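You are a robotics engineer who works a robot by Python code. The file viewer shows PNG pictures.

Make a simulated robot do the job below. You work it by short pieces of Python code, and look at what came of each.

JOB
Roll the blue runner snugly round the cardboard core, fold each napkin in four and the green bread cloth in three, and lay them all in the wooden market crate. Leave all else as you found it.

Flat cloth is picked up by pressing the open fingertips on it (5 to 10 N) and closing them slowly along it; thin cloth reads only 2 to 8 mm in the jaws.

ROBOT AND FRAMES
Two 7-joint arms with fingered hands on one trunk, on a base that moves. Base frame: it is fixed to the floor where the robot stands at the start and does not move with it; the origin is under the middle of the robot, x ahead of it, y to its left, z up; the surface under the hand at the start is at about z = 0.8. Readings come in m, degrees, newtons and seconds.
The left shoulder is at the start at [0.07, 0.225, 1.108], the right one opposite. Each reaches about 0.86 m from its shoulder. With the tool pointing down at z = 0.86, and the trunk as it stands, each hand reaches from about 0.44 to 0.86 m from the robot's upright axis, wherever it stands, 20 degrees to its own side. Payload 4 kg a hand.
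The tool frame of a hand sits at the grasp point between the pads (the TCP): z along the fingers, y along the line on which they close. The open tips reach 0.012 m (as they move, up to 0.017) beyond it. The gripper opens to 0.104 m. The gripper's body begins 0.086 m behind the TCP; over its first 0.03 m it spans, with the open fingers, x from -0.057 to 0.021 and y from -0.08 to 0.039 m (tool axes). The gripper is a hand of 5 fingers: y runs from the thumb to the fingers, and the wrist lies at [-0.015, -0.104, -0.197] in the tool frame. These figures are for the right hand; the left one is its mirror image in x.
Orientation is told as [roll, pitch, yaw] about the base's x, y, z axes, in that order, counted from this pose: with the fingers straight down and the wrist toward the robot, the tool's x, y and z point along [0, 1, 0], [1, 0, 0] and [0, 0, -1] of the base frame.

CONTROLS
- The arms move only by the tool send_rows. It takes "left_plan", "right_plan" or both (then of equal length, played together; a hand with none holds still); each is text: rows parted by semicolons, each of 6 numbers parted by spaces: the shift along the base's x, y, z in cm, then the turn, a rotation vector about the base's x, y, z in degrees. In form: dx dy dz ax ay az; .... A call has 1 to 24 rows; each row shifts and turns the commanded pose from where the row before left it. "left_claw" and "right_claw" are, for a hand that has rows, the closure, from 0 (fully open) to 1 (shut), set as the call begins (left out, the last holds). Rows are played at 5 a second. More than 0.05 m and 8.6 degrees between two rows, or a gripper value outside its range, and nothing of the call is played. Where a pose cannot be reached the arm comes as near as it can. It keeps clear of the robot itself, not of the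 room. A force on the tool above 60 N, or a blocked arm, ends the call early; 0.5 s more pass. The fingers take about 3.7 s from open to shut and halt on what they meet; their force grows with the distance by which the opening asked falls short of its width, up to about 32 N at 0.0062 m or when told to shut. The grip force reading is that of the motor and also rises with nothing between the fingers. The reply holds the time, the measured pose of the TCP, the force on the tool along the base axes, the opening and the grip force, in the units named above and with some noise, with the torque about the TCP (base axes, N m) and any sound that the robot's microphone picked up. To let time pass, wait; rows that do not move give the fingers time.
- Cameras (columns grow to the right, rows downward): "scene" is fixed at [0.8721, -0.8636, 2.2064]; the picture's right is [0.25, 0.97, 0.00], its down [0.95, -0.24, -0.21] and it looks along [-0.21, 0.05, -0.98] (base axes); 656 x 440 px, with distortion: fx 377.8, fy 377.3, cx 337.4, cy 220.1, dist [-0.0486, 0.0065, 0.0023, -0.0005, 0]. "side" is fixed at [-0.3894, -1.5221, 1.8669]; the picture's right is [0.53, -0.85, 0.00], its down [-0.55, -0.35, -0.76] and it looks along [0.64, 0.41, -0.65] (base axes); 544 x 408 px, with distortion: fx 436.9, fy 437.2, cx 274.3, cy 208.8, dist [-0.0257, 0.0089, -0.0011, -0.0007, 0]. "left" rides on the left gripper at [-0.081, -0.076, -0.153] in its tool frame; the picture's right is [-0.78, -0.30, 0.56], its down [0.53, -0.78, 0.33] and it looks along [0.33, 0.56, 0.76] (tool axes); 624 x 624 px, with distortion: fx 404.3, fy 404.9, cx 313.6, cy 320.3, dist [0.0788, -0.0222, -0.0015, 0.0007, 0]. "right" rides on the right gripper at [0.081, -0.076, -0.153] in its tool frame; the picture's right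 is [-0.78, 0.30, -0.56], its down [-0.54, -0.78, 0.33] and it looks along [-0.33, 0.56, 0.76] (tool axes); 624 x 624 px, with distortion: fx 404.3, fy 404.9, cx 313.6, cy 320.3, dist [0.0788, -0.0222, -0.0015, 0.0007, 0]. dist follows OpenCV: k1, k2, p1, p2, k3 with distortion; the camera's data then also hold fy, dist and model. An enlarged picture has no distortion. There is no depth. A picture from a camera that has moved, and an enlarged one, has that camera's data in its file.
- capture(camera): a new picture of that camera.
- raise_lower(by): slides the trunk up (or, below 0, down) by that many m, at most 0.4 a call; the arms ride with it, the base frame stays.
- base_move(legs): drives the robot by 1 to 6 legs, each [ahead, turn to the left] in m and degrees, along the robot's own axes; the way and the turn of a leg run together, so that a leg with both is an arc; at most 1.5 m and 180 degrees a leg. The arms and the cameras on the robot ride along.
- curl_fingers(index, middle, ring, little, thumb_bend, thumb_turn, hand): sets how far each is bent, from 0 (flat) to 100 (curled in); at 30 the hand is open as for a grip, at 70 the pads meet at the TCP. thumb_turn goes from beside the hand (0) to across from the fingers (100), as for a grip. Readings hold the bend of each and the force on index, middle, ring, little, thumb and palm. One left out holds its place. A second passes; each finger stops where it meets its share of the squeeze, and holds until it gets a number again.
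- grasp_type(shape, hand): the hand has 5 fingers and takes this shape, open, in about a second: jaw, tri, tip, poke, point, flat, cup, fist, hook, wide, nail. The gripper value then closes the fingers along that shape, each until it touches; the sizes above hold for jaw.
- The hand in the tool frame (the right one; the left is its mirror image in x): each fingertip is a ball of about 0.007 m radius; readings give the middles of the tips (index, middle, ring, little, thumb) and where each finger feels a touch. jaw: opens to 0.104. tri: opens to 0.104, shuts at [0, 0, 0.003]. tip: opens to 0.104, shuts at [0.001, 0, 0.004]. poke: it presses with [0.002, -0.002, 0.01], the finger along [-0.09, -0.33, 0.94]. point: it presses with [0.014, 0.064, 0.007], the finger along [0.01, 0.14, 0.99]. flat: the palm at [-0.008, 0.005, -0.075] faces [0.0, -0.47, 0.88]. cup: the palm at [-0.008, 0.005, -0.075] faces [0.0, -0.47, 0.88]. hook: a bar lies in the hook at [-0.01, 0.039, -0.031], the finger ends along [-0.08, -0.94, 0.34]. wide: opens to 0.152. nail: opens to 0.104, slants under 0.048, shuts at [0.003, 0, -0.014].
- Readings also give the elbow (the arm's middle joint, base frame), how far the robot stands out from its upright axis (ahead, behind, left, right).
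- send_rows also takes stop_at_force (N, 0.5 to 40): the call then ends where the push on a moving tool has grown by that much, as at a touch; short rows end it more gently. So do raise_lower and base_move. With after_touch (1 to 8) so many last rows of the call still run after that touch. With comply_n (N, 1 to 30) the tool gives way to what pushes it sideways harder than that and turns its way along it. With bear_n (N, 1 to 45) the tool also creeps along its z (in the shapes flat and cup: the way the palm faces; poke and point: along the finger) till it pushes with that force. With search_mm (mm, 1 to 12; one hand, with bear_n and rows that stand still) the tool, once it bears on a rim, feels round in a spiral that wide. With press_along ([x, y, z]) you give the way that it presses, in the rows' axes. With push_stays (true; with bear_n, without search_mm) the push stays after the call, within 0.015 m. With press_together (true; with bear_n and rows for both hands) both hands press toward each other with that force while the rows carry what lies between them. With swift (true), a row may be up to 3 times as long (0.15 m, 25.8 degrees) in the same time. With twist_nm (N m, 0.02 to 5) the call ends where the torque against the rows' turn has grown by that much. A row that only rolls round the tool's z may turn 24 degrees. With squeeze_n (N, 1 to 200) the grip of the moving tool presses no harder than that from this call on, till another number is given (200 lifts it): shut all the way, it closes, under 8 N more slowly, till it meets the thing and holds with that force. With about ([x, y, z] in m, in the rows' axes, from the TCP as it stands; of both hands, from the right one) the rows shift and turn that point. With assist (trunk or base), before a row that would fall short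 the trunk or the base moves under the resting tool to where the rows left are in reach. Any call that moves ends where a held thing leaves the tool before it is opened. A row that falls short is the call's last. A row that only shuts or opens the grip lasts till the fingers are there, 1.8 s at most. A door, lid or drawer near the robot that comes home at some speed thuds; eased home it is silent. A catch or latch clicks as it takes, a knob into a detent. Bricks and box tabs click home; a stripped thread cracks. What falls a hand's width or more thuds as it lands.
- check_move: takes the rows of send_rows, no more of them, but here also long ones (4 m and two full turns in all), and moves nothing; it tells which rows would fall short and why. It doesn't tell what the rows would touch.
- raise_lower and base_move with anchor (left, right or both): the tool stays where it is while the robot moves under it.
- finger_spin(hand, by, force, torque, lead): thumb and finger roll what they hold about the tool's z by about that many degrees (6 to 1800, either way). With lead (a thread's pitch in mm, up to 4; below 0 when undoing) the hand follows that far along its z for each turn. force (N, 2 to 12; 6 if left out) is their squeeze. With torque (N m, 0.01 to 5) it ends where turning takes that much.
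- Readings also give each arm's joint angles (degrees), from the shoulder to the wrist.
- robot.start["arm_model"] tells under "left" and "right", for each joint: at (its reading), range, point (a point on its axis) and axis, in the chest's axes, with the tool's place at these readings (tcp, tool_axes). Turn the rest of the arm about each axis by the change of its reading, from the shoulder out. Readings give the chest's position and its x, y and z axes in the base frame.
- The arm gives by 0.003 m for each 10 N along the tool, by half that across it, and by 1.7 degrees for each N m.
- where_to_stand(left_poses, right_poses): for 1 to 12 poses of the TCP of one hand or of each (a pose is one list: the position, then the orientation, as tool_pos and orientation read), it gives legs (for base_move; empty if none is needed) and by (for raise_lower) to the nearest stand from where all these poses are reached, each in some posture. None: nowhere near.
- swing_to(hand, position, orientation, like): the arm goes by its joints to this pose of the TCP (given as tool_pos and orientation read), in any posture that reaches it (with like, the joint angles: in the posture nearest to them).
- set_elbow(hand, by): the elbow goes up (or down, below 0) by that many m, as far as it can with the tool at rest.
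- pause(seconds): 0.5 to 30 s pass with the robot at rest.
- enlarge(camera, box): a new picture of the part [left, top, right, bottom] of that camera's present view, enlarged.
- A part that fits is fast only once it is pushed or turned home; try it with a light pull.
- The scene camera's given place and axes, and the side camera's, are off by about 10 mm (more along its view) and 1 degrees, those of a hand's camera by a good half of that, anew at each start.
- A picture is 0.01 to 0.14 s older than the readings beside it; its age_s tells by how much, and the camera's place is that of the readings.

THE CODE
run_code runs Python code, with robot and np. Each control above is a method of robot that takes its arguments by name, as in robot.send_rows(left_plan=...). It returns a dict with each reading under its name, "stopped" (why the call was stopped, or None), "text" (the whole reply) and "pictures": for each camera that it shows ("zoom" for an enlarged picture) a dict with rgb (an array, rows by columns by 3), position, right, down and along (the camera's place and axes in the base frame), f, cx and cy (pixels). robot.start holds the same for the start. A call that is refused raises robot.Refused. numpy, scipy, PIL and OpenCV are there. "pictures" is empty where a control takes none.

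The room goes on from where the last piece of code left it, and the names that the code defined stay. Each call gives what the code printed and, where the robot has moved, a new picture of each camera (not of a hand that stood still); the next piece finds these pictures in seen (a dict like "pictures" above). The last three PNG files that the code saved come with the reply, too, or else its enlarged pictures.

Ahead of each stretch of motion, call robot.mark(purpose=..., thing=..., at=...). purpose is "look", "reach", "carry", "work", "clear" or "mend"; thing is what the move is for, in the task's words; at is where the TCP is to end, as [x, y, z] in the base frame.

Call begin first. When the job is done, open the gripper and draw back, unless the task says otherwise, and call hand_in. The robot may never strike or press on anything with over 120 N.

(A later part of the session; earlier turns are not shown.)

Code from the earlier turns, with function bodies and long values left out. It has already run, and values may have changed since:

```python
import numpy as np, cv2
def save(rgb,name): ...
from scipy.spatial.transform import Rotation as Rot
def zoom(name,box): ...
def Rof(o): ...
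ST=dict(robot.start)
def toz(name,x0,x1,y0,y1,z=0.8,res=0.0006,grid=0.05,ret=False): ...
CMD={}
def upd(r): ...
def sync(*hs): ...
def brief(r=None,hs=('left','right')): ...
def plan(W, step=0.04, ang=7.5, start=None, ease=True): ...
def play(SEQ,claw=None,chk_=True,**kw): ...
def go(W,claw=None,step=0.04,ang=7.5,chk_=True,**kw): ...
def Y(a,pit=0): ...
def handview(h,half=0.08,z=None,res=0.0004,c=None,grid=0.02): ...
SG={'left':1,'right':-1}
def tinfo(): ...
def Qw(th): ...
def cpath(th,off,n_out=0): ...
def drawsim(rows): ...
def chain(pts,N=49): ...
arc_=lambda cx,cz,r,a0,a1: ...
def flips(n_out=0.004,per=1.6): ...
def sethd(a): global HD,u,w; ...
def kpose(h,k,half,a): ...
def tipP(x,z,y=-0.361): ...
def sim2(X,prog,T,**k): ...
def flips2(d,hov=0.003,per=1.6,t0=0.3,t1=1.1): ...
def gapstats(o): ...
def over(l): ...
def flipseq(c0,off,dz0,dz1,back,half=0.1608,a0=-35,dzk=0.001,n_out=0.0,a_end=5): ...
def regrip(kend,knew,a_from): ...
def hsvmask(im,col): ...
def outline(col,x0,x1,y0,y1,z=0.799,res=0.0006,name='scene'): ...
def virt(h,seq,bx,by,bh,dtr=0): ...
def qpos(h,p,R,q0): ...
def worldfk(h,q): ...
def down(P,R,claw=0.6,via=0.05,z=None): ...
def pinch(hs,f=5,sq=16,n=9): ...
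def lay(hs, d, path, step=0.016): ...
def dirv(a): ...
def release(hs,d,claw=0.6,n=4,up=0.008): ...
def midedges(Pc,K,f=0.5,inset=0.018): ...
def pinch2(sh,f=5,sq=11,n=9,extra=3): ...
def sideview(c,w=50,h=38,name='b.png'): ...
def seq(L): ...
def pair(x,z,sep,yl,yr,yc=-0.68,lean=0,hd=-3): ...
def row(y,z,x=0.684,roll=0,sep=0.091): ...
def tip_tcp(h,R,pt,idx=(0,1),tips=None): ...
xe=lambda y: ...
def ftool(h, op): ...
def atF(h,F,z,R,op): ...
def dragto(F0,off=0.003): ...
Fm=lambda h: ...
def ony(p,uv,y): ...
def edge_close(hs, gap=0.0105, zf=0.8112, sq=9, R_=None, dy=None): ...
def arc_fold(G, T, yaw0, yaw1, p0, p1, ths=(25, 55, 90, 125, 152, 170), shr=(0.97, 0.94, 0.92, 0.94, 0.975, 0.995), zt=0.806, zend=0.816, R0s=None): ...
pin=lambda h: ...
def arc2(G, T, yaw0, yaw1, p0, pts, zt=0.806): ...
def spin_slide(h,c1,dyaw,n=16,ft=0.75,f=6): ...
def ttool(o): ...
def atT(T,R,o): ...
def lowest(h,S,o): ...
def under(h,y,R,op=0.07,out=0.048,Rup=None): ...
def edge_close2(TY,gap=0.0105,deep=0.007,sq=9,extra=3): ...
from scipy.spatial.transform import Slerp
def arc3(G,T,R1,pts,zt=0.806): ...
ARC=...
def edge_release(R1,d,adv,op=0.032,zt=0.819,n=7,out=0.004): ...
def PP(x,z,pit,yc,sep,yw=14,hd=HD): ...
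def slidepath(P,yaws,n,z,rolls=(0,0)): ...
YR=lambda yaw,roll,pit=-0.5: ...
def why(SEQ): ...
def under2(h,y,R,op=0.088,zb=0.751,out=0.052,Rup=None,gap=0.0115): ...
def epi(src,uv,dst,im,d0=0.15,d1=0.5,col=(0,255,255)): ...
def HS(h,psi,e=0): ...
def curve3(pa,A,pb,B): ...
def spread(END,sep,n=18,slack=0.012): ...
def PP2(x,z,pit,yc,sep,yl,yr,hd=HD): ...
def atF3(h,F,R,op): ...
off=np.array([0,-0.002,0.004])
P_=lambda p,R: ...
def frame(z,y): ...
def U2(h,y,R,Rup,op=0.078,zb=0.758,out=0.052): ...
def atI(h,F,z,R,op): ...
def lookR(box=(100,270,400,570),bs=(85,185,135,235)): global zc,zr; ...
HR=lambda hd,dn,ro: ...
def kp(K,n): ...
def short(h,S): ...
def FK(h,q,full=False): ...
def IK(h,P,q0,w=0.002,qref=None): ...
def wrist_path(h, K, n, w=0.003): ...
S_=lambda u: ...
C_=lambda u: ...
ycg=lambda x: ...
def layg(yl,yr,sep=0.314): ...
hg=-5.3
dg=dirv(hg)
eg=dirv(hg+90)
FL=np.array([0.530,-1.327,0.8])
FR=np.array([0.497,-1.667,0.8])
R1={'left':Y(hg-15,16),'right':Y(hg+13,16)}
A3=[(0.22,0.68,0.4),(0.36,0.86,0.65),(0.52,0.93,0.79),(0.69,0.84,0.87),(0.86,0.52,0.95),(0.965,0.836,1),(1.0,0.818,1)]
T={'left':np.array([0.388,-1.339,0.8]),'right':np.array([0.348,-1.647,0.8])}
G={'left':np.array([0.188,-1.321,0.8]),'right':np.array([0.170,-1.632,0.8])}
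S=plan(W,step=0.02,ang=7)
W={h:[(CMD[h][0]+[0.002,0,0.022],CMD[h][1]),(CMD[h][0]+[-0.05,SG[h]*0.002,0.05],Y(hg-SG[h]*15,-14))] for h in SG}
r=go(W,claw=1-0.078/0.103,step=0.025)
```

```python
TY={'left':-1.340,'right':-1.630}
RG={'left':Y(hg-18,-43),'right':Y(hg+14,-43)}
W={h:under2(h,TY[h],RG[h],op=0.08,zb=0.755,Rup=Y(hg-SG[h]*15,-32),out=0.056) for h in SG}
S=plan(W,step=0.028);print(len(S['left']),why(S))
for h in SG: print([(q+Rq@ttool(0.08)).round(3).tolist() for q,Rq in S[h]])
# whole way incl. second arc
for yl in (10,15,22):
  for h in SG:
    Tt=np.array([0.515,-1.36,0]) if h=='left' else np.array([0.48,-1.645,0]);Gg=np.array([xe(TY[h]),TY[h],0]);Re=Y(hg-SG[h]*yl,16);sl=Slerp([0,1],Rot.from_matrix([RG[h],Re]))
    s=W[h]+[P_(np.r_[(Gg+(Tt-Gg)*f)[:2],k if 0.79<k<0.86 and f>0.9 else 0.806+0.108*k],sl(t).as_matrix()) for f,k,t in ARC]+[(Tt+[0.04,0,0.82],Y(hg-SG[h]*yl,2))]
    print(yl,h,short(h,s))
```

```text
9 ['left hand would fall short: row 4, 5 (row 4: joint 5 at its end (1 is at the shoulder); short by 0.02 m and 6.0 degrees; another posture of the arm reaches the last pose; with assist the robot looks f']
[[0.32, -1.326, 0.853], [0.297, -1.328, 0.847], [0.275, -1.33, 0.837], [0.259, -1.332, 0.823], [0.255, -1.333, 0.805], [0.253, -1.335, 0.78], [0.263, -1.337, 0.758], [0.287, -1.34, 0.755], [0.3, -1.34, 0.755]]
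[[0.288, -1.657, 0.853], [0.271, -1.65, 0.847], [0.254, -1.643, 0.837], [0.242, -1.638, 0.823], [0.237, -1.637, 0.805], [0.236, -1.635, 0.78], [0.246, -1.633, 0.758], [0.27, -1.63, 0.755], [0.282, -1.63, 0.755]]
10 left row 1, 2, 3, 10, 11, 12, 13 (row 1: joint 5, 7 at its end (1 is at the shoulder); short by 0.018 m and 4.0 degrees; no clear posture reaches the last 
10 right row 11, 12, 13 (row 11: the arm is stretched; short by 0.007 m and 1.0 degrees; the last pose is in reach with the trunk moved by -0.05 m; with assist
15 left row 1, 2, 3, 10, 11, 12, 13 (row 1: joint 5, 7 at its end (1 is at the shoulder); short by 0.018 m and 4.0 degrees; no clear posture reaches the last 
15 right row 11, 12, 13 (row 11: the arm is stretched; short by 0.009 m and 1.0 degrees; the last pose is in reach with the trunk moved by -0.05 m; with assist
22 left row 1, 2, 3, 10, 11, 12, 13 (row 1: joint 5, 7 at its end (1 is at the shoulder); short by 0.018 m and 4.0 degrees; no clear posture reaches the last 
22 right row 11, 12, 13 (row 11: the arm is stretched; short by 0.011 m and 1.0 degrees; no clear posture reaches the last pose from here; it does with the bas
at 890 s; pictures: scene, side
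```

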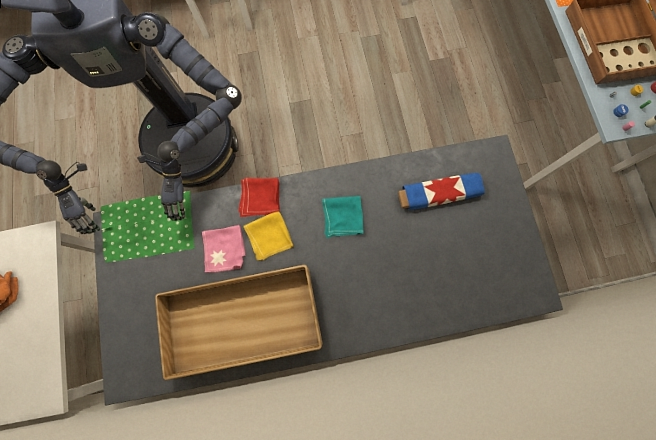

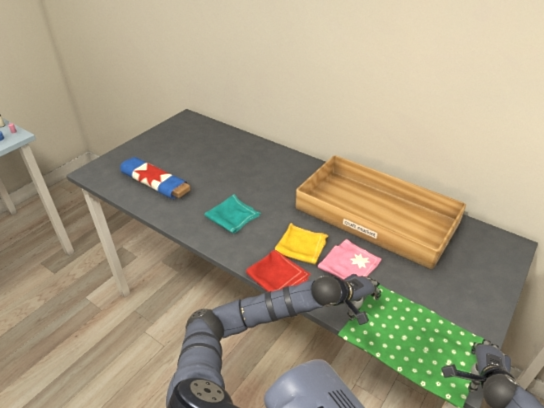

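```python
print(ST['left_joint angles'],ST['right_joint angles'])
P1=(np.array([0.37,-1.33,0.99]),Y(hg-20,-20));P2=(np.array([0.385,-1.33,0.96]),Y(hg-15,-20))
q1,e=IK('left',P1,np.array(ST['left_joint angles'],float),0.01);print(q1.round(),e)
qn=q1+[0,0,0,0,180,0,180];qn[5]=-qn[5];q2,e=IK('left',P2,qn,0.01);print(q2.round(),e)
for t in np.linspace(0,1,9):
    p,R=FK('left',q1+(q2-q1)*t);print(p.round(3),(p+R@[-0.081,-0.076,-0.153]).round(3),(p+R@[0.04,0.07,0]).round(3),(p+R@[0,-0.065,0]).round(3))
print(short('left',[P1]))
```

```text
[50.1, 39.3, -50.2, 101.6, -144.9, 62.3, -146.0] [91.1, 46.9, -106.6, 105.6, 36.1, -46.2, 72.5]
[  59.   44.  -44.  107. -133.   66. -152.] 0.008138039525162158
[ 56.  42. -46. 105.  40. -65.  33.] 0.0055265765363052
[ 0.37 -1.33  0.99] [ 0.223 -1.35   1.108] [ 0.447 -1.322  1.014] [ 0.315 -1.304  0.968]
[ 0.326 -1.423  1.039] [ 0.223 -1.348  1.178] [ 0.406 -1.412  1.031] [ 0.265 -1.409  1.021]
[ 0.296 -1.462  1.127] [ 0.253 -1.305  1.223] [ 0.363 -1.471  1.083] [ 0.232 -1.451  1.13 ]
[ 0.305 -1.444  1.212] [ 0.302 -1.255  1.211] [ 0.341 -1.489  1.155] [ 0.252 -1.419  1.238]
[ 0.353 -1.391  1.251] [ 0.336 -1.233  1.148] [ 0.355 -1.465  1.22 ] [ 0.32  -1.343  1.281]
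[ 0.412 -1.336  1.224] [ 0.331 -1.253  1.075] [ 0.403 -1.414  1.244] [ 0.398 -1.273  1.234]
[ 0.449 -1.306  1.144] [ 0.294 -1.298  1.037] [ 0.46  -1.359  1.204] [ 0.434 -1.246  1.124]
[ 0.441 -1.308  1.044] [ 0.254 -1.341  1.046] [ 0.49  -1.323  1.106] [ 0.406 -1.265  1.009]
[ 0.385 -1.33   0.96 ] [ 0.241 -1.363  1.078] [ 0.461 -1.315  0.984] [ 0.328 -1.309  0.938]
ok
at 890 s; pictures: scene, side
```

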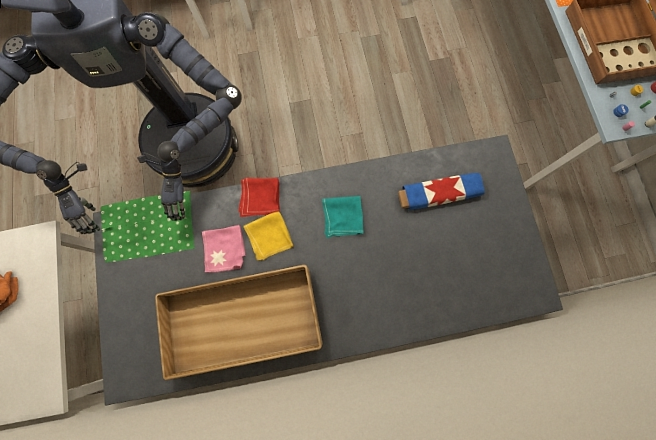

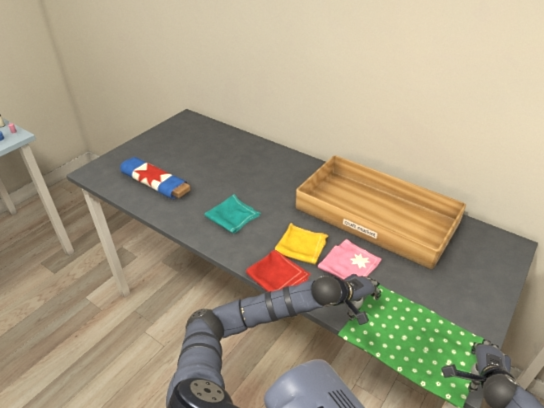

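```python
robot.mark(purpose='mend',thing='green bread cloth',at=[0.21,-1.325,0.89])
W={'left':[(np.array([0.31,-1.335,0.92]),Y(hg-22,-16))],'right':[(np.array([0.195,-1.635,0.885]),Y(hg+15,-20))]}
r=go(W,step=0.035);brief(r)
P2=(np.array([0.215,-1.325,0.89]),Y(hg-15,-20))
q1=np.array(ST['left_joint angles'],float);qn=q1+[0,0,0,0,180,0,180];qn[5]=-qn[5];q2,e=IK('left',P2,qn,0.01);print(q1,q2.round(),e)
print(Rof([0,-20,hg-15]).round(3),P2[1].round(3))
try:
    r=upd(robot.swing_to(hand='left',position=P2[0].tolist(),orientation=[0,-20,hg-15],like=q2.tolist()));sync('left');brief(r,['left']);print(ST['left_joint angles'])
except robot.Refused as ex: print(ex)
```

```text
l pos [0.3106, -1.3356, 0.9201] ori [0.3, -15.8, -27.3] F [-0.8, -1.0, 0.7] open 0.0818 grip 0.1 ff [0.1, 0.0, 0.0, 0.1, 0.0, 0.0]
r pos [0.1958, -1.6356, 0.8848] ori [0.2, -20.3, 9.4] F [-1.0, -0.9, 0.2] open 0.0812 grip 0.1 ff [0.1, 0.1, 0.0, 0.0, 0.0, 0.1]
   left joints allow a turn about the tool's z of : [20.0, -70.0]
   right joints allow a turn about the tool's z of : [90.0, -50.0]
[  49.7   48.9  -47.2  117.4 -136.7   64.4 -146.7] [ 32.  57. -45. 139.  22. -68.  53.] 0.024342346864843482
[[ 0.347  0.881  0.321]
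 [ 0.938 -0.326 -0.119]
 [-0.     0.342 -0.94 ]] [[ 0.347  0.881  0.321]
 [ 0.938 -0.326 -0.119]
 [ 0.     0.342 -0.94 ]]
l pos [0.2154, -1.3247, 0.8907] ori [0.0, -19.9, -20.3] F [0.8, -0.8, 0.2] open 0.0818 grip 0.1 ff [0.0, 0.1, 0.0, 0.1, 0.1, 0.0]
[31.1, 56.0, -43.5, 138.9, 22.0, -68.7, 51.6]
at 896 s; pictures: scene, right, left, side
```

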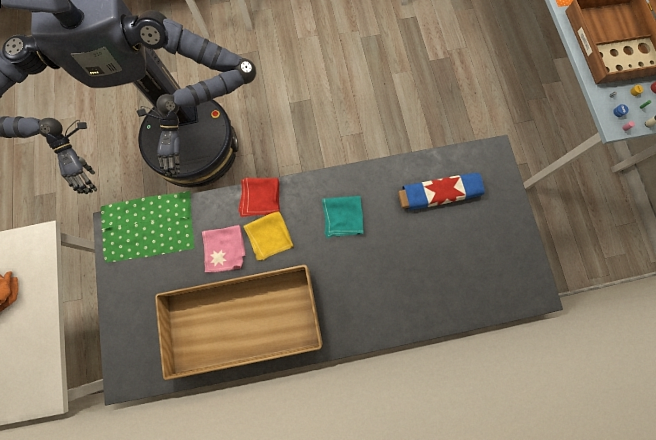

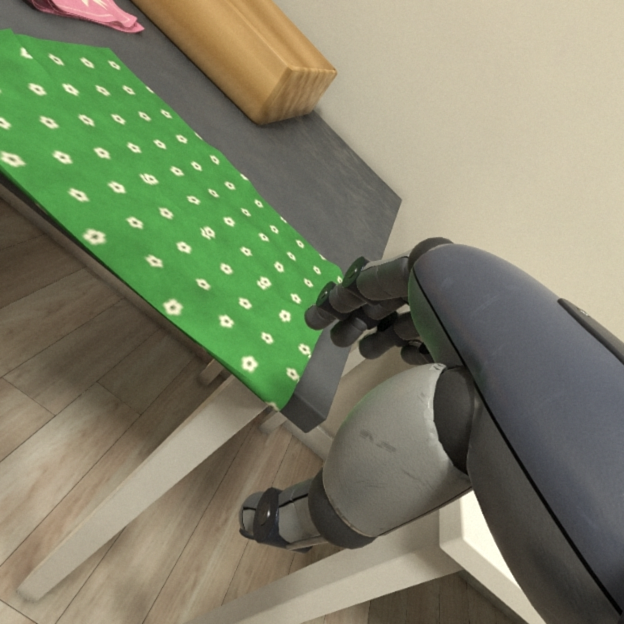

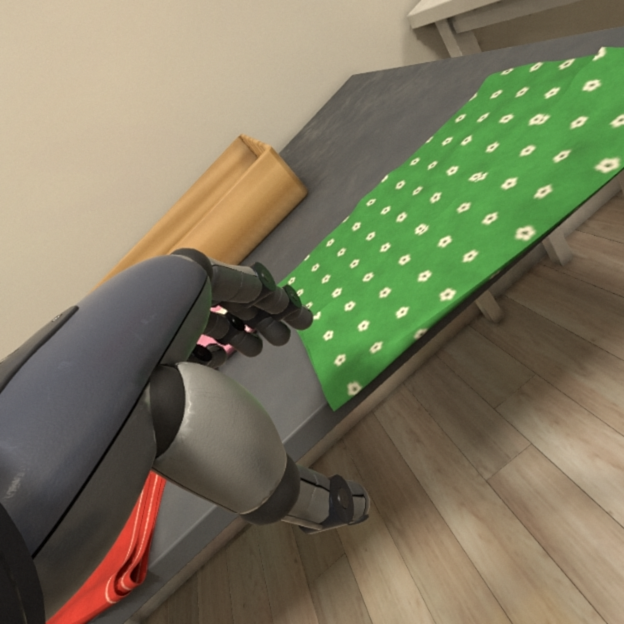

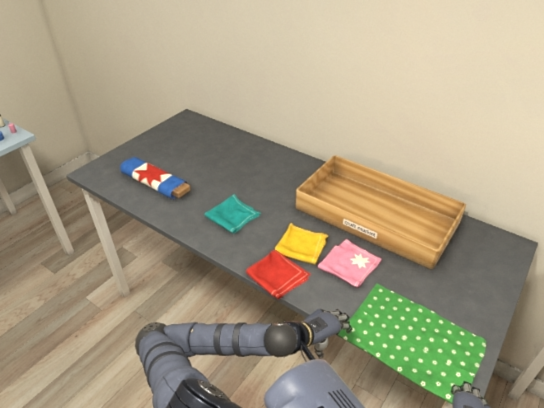

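```python
imS,qS=toz('scene',0.2,0.60,-1.75,-1.25,res=0.0006,ret=True);save(imS,'a.png')
zl0=zoom('left',[250,260,470,480]);zr0=zoom('right',[140,260,360,480])
robot.mark(purpose='reach',thing='green bread cloth',at=[0.325,-1.33,0.89])
r=upd(robot.base_move(legs=[[0.11,0]]));sync();brief(r);print(ST['robot x, y, heading'])
save(np.hstack([zl0['rgb'],zr0['rgb']]),'b.png')
save(np.hstack([handview('left',0.07,0.805,0.0003,np.array([0.32,-1.35,0.8])),handview('right',0.07,0.805,0.0003,np.array([0.30,-1.62,0.8]))]),'c.png')
```

```text
l pos [0.327, -1.332, 0.8899] ori [0.1, -19.8, -20.4] F [-0.1, -0.9, 0.7] open 0.0818 grip 0.0 ff [0.0, 0.0, 0.0, 0.0, 0.0, 0.0]
r pos [0.3084, -1.6422, 0.8841] ori [0.1, -20.1, 9.5] F [-0.9, -1.4, 0.7] open 0.0812 grip 0.1 ff [0.0, 0.0, 0.1, 0.0, 0.1, 0.1]
[-0.1567, -1.4654, -3.4]
at 897 s; pictures: scene, right, left, side, a.png, b.png, c.png
```

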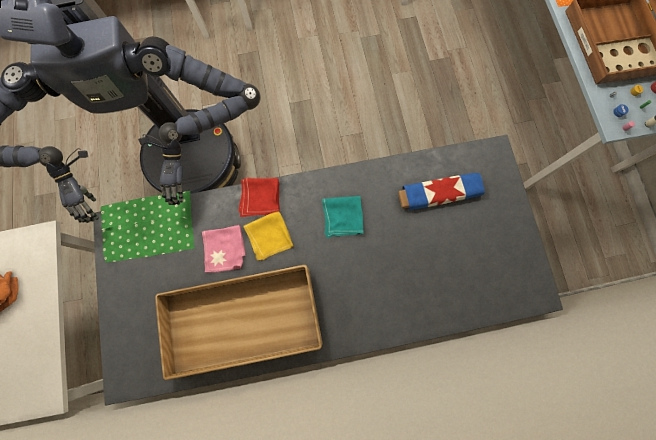

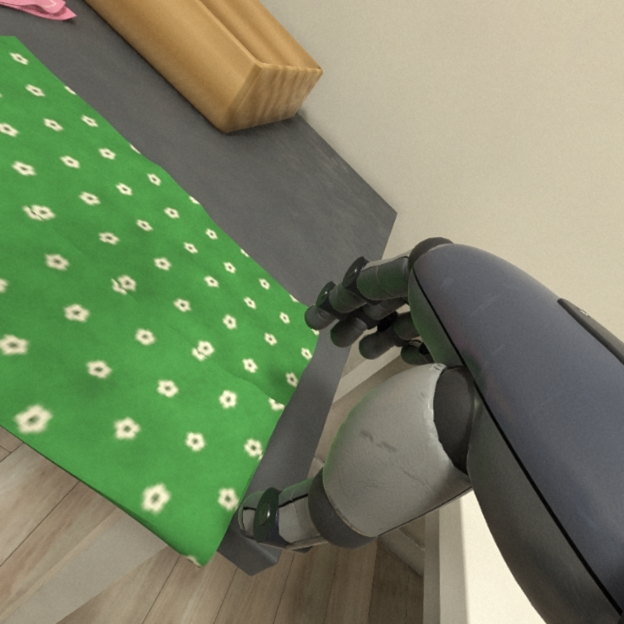

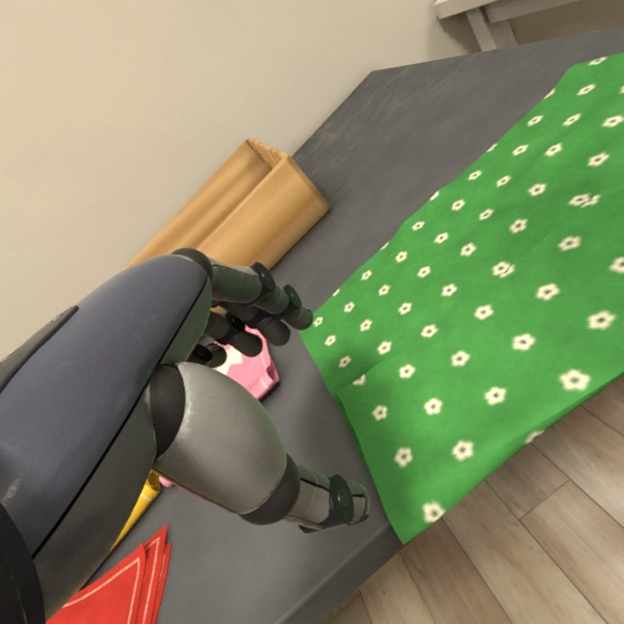

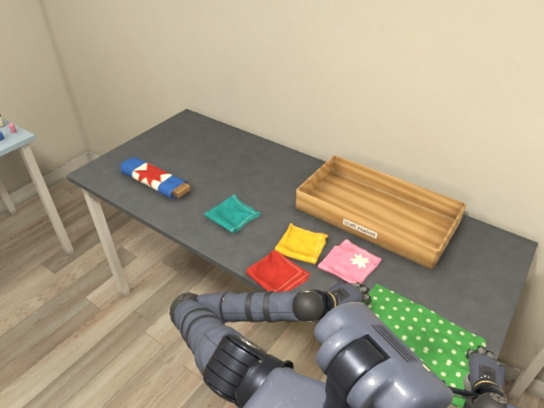

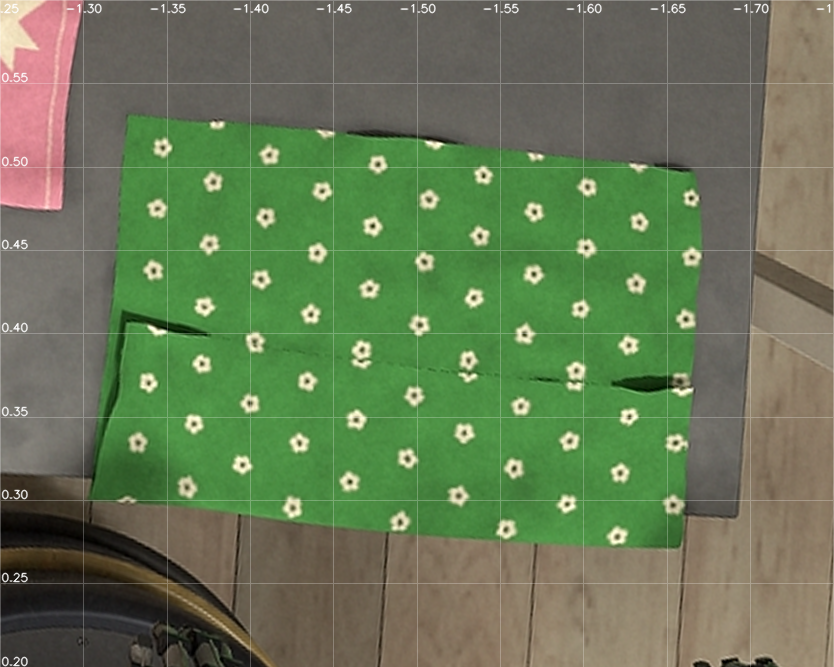

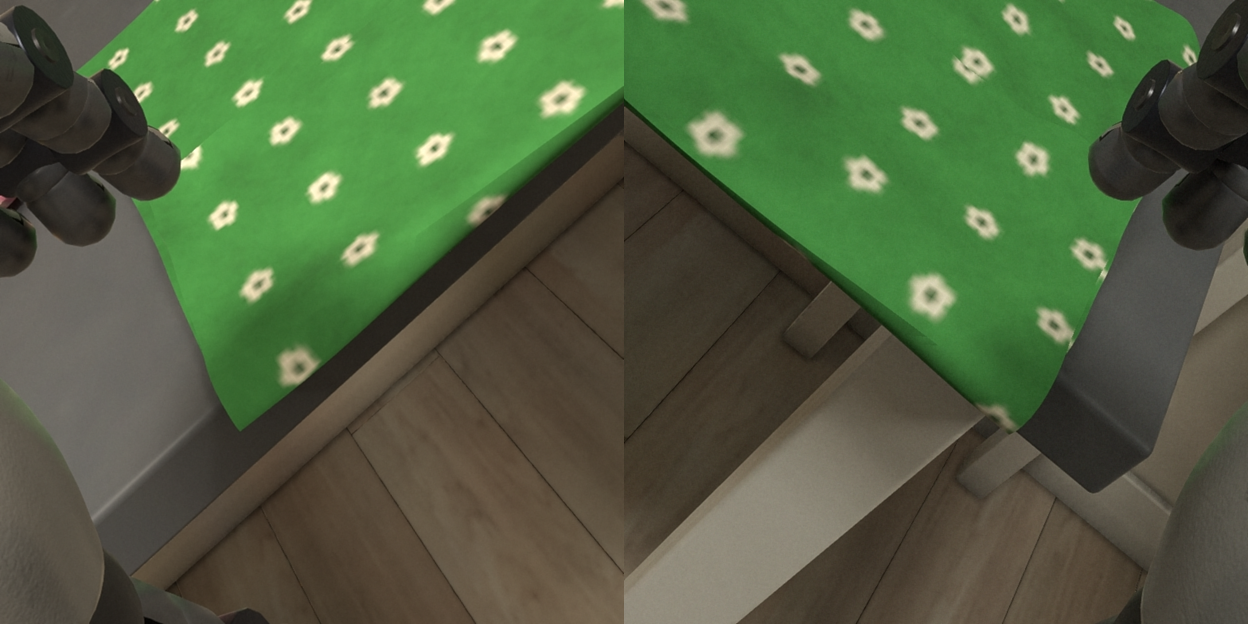

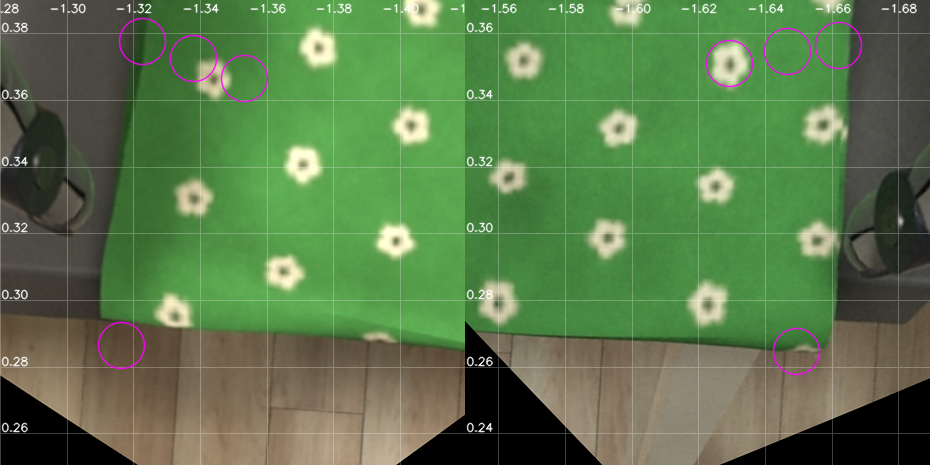

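```python
TY={'left':-1.342,'right':-1.630}
RG={'left':Y(hg-14,-43),'right':Y(hg+14,-43)}
W={h:under2(h,TY[h],RG[h],op=0.08,zb=0.756,Rup=Y(hg-SG[h]*14,-33),out=0.054) for h in SG}
S=plan(W,step=0.025);print(len(S['left']),why(S))
for h in SG:
    Tt=np.array([0.515,-1.36,0]) if h=='left' else np.array([0.48,-1.645,0]);Gg=np.array([xe(TY[h]),TY[h],0]);Re=Y(hg-SG[h]*13,16);sl=Slerp([0,1],Rot.from_matrix([RG[h],Re]))
    s=W[h]+[P_(np.r_[(Gg+(Tt-Gg)*f)[:2],k if 0.79<k<0.86 and f>0.9 else 0.806+0.108*k],sl(t).as_matrix()) for f,k,t in ARC]+[(Tt+[0.04,0,0.82],Y(hg-SG[h]*13,2))]
    print(h,short(h,s))
if why(S)=='ok':
    robot.mark(purpose='reach',thing='green bread cloth',at=W['left'][-1][0].tolist())
    r=play(S);brief(r)
    save(np.hstack([zoom('left',[200,260,470,560])['rgb'],zoom('right',[140,260,410,560])['rgb']]),'a.png')
```

```text
8 ok
left ok
right ok
l pos [0.3296, -1.3531, 0.7917] ori [0.0, -43.2, -19.1] F [0.8, -2.0, 0.8] open 0.0818 grip 0.0 ff [0.1, 0.0, 0.0, 0.1, 0.0, 0.0]
r pos [0.3137, -1.6245, 0.7919] ori [0.1, -43.1, 8.8] F [-0.7, -0.3, 1.0] open 0.0812 grip 0.1 ff [0.0, 0.1, 0.0, 0.0, 0.0, 0.1]
   left joints allow a turn about the tool's z of : [100.0, -100.0]
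   right joints allow a turn about the tool's z of : [130.0, -100.0]
at 899 s; pictures: scene, right, left, side, a.png
```

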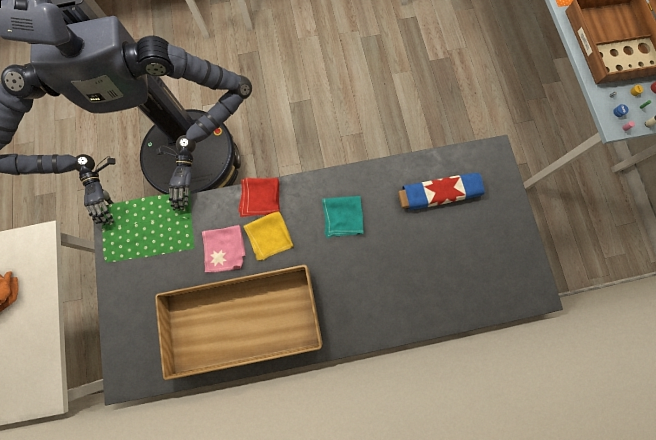

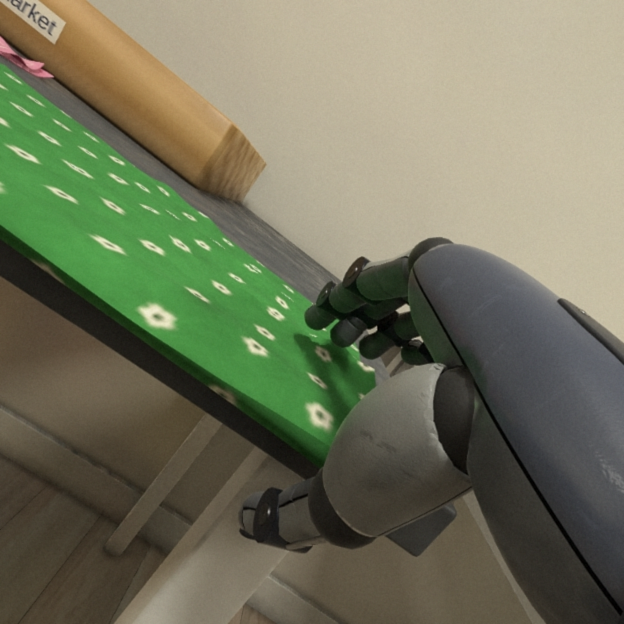

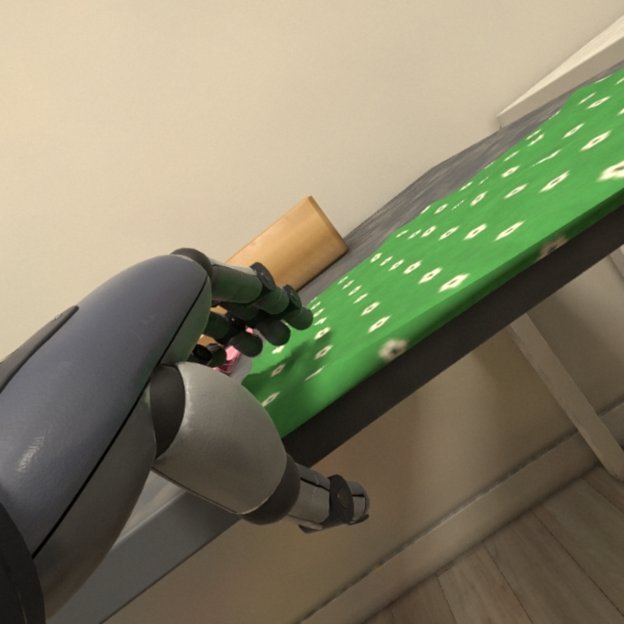

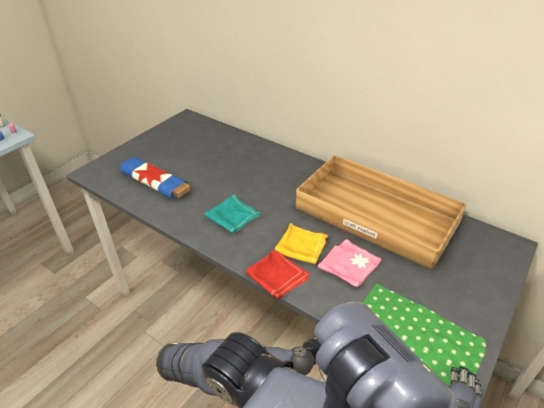

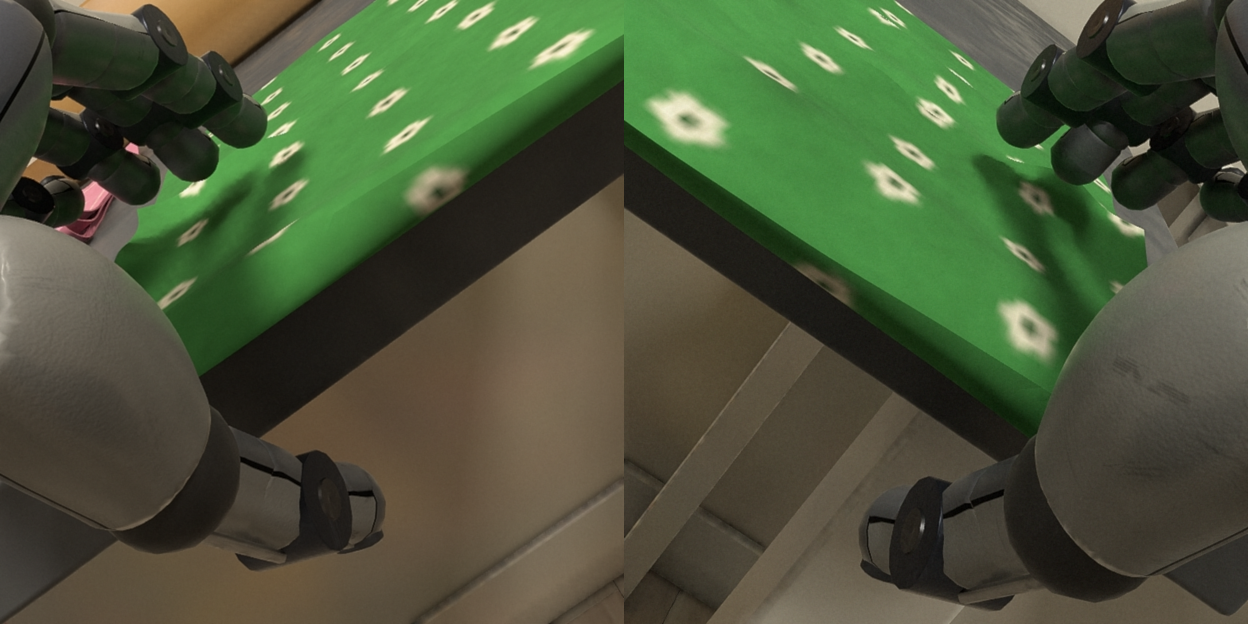

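```python
r=edge_close2(TY,gap=0.010,deep={'left':0.007,'right':0.002});brief(r);print(pin('left'),pin('right'))
save(np.hstack([zoom('left',[240,300,440,500])['rgb'],zoom('right',[180,300,380,500])['rgb']]),'a.png')
save(toz('scene',0.2,0.60,-1.75,-1.25,res=0.0006),'b.png')
```

```text
left open 0.0 grip 5.9 F [0.3, -1.1, 0.6] tips [[-0.006, 0.0013, 0.0045], [0.0118, 0.0, 0.0039], [0.0006, -0.0123, 0.0029]] [0.0, 0.0, 0.0, 0.0, 0.1, 0.0]
right open 0.0 grip 9.0 F [-0.4, -0.6, 1.8] tips [[0.0058, 0.0041, 0.0053], [-0.0111, 0.0011, 0.0048], [0.0004, -0.0068, 0.0039]] [0.0, 0.0, 0.0, 0.0, 0.1, 0.1]
l pos [0.3106, -1.3426, 0.8201] ori [0.0, -43.3, -19.1] F [0.3, -1.1, 0.6] open 0.0 grip 5.9 ff [0.0, 0.0, 0.0, 0.0, 0.1, 0.0]
r pos [0.2886, -1.6291, 0.8162] ori [0.0, -43.1, 8.9] F [-0.4, -0.6, 1.8] open 0.0 grip 9.0 ff [0.0, 0.0, 0.0, 0.0, 0.1, 0.1]
   left_mean force : [0.01, -0.84, 0.45]
   right_mean force : [-0.47, -0.63, 1.55]
   left joints allow a turn about the tool's z of : [90.0, -100.0]
   right joints allow a turn about the tool's z of : [120.0, -90.0]
[ 0.3118 -1.343   0.8158] [ 0.2899 -1.6289  0.8119]
at 903 s; pictures: scene, right, left, side, a.png, b.png
```

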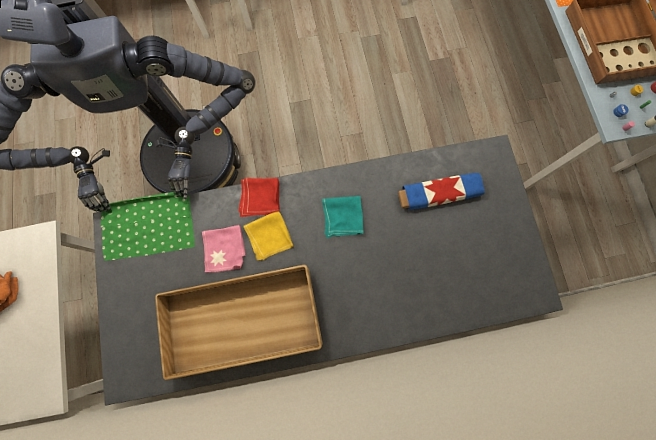

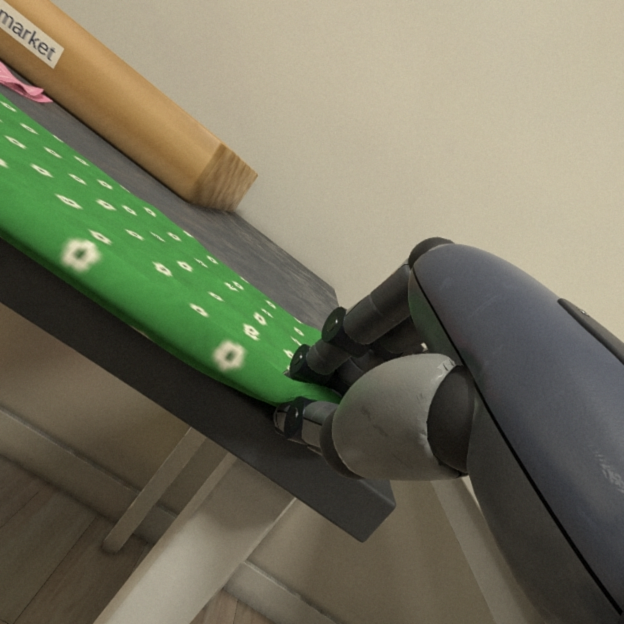

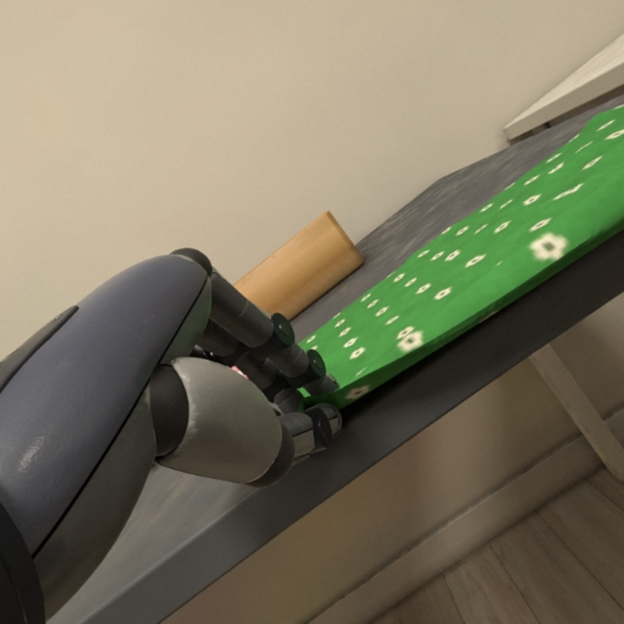

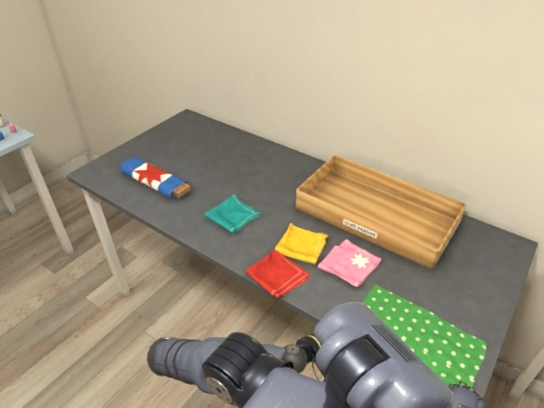

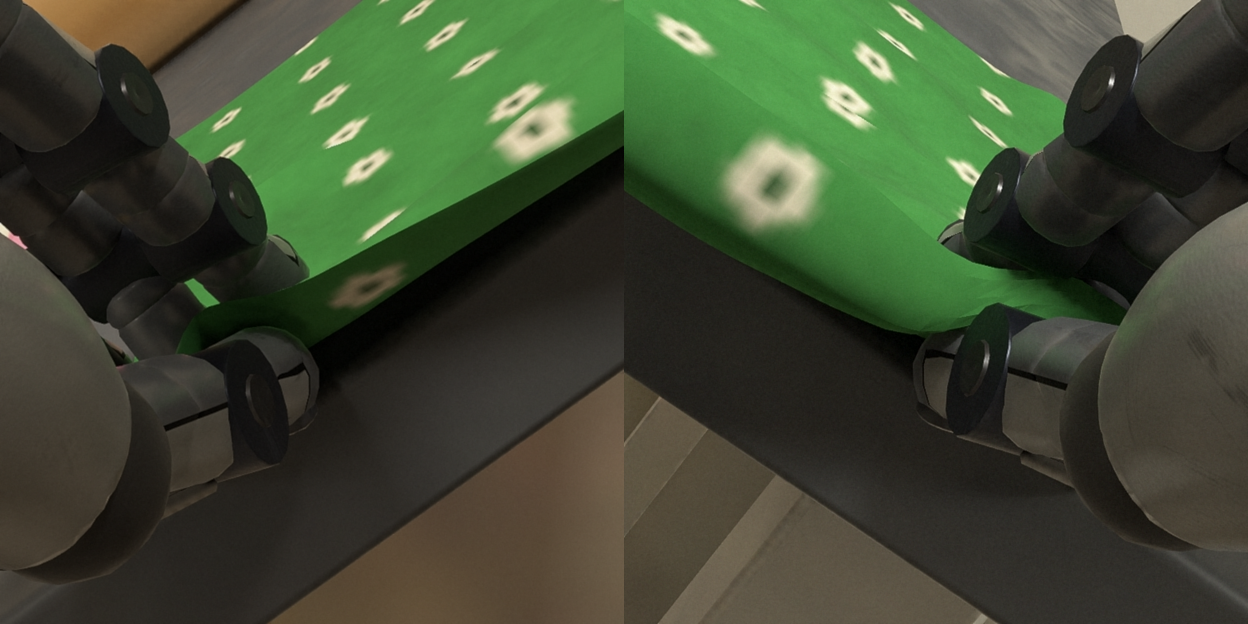

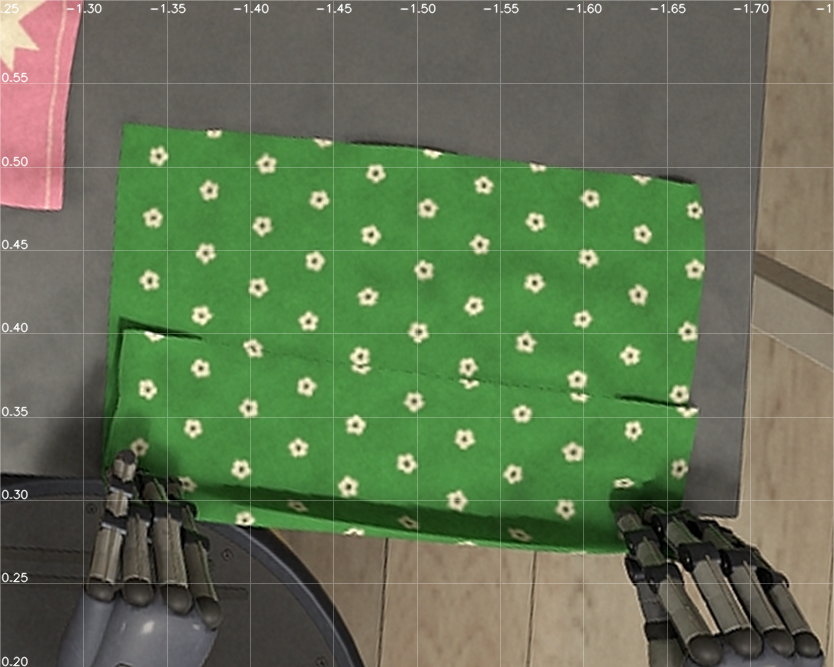

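```python
G={h:pin(h) for h in SG};T={'left':np.array([0.501,-1.355,0.8]),'right':np.array([0.468,-1.641,0.8])}
R1={h:Y(hg-SG[h]*13,16) for h in SG}
AR=[(0.01,0.2,0.06),(0.16,0.55,0.42),(0.33,0.84,0.66),(0.5,0.96,0.8),(0.68,0.88,0.88),(0.86,0.57,0.95),(0.965,0.840,1),(1.0,0.822,1)]
W=arc3(G,T,R1,AR);S=plan(W,step=0.02,ang=7);print(len(S['left']))
robot.mark(purpose='work',thing='green bread cloth',at=W['left'][-1][0].tolist())
r=play(S);brief(r);print(pin('left'),pin('right'),ST['left_fingertips'])
save(toz('scene',0.25,0.60,-1.75,-1.25,res=0.0006),'a.png');save(toz('side',0.25,0.60,-1.75,-1.25,res=0.0006),'b.png')
```

```text
16
l pos [0.5029, -1.3552, 0.8258] ori [0.1, 15.9, -18.3] F [1.0, 0.5, -0.7] open 0.0 grip 9.4 ff [0.0, 0.0, 0.0, 0.0, 0.0, 0.1]
r pos [0.47, -1.6402, 0.8259] ori [0.2, 15.9, 7.9] F [2.1, 0.0, -0.3] open 0.0 grip 8.5 ff [0.0, 0.1, 0.0, 0.0, 0.0, 0.0]
   left joints allow a turn about the tool's z of : [60.0, -90.0]
   right joints allow a turn about the tool's z of : [90.0, -70.0]
[ 0.5    -1.3542  0.8225] [ 0.467  -1.6406  0.8226] [[-0.0047, 0.0011, 0.0027], [0.0108, -0.0006, 0.0036], [0.027, 0.0005, -0.0001], [0.0427, 0.035, -0.0121], [0.0003, -0.0109, 0.0032]]
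at 907 s; pictures: scene, right, left, side, a.png, b.png
```

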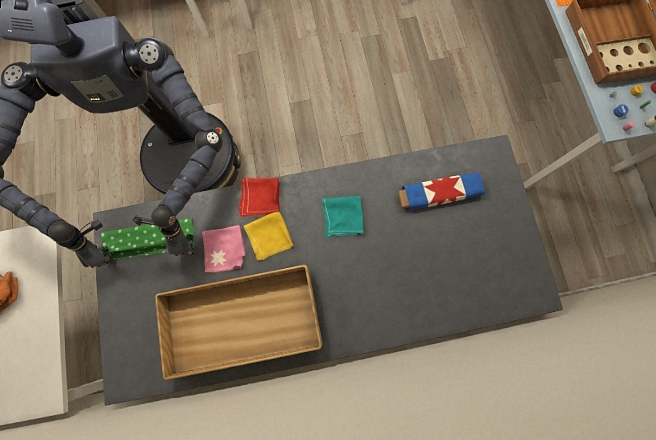

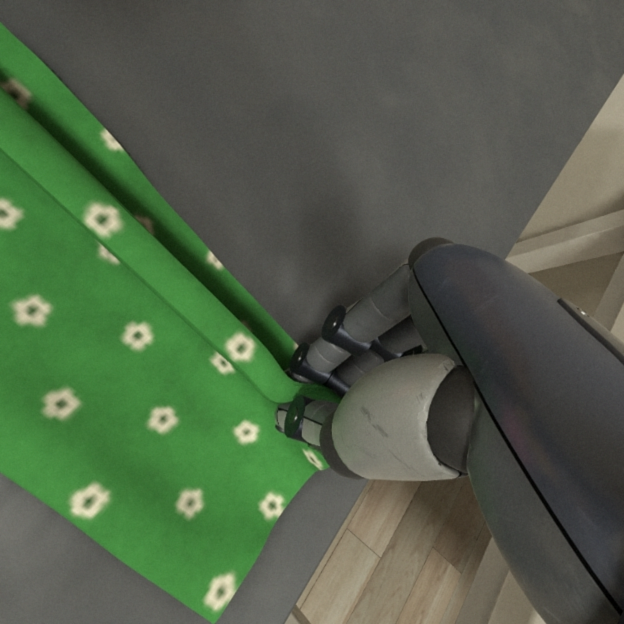

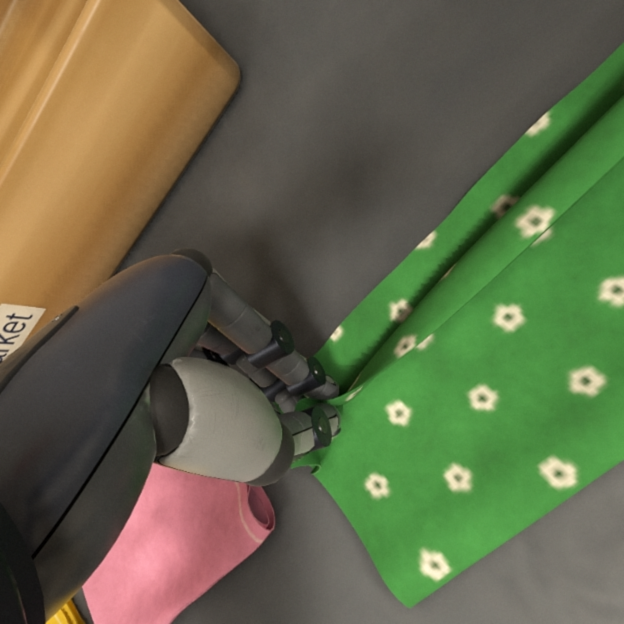

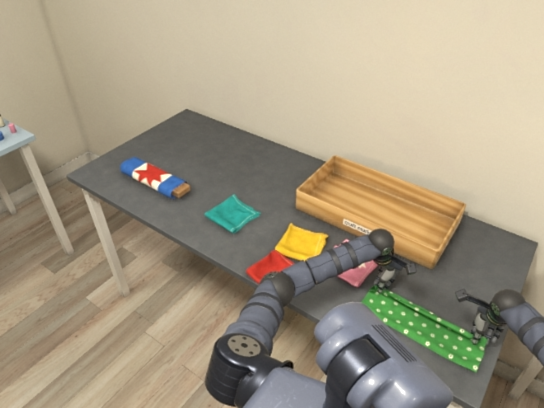

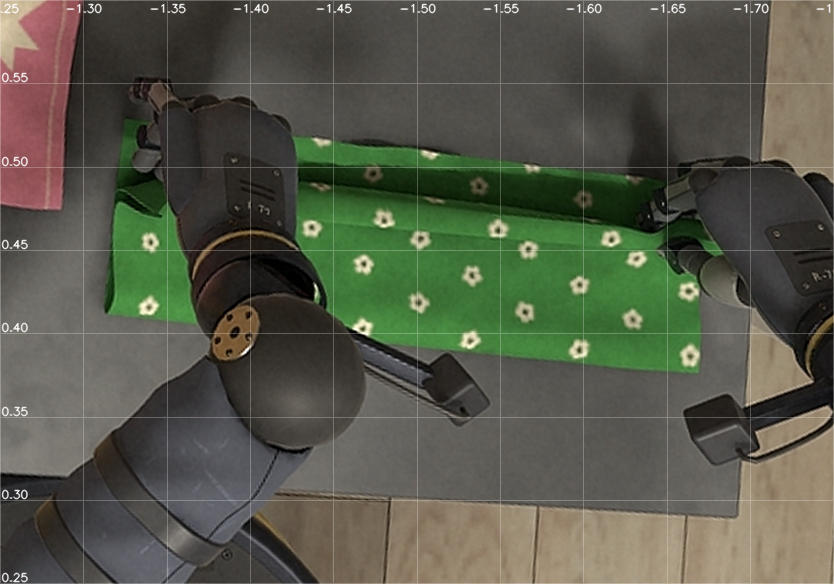

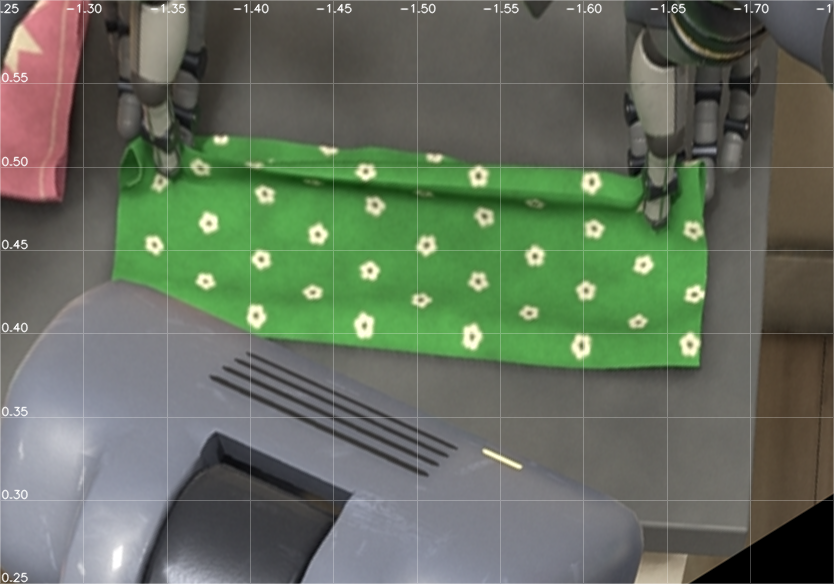

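```python
robot.mark(purpose='clear',thing='green bread cloth',at=[0.53,-1.36,0.88])
r=edge_release({h:Y(hg-SG[h]*13,4) for h in SG},dg,{'left':0.028,'right':0.031},op=0.036,zt=0.8185,n=8,out=0.002);brief(r)
save(toz('scene',0.25,0.60,-1.75,-1.25,res=0.0006),'a.png');save(toz('side',0.25,0.60,-1.75,-1.25,res=0.0006),'b.png')
```

```text
l pos [0.548, -1.3615, 0.8205] ori [0.1, 4.0, -18.3] F [0.9, -0.6, 0.2] open 0.0356 grip 0.1 ff [0.1, 0.0, 0.0, 0.0, 0.0, 0.0]
r pos [0.5186, -1.6425, 0.8204] ori [0.1, 4.1, 7.9] F [0.4, -0.3, -0.3] open 0.0366 grip 0.1 ff [0.0, 0.0, 0.0, 0.0, 0.0, 0.1]
   left joints allow a turn about the tool's z of : [60.0, -90.0]
   right joints allow a turn about the tool's z of : [90.0, -70.0]
at 909 s; pictures: scene, right, left, side, a.png, b.png
```

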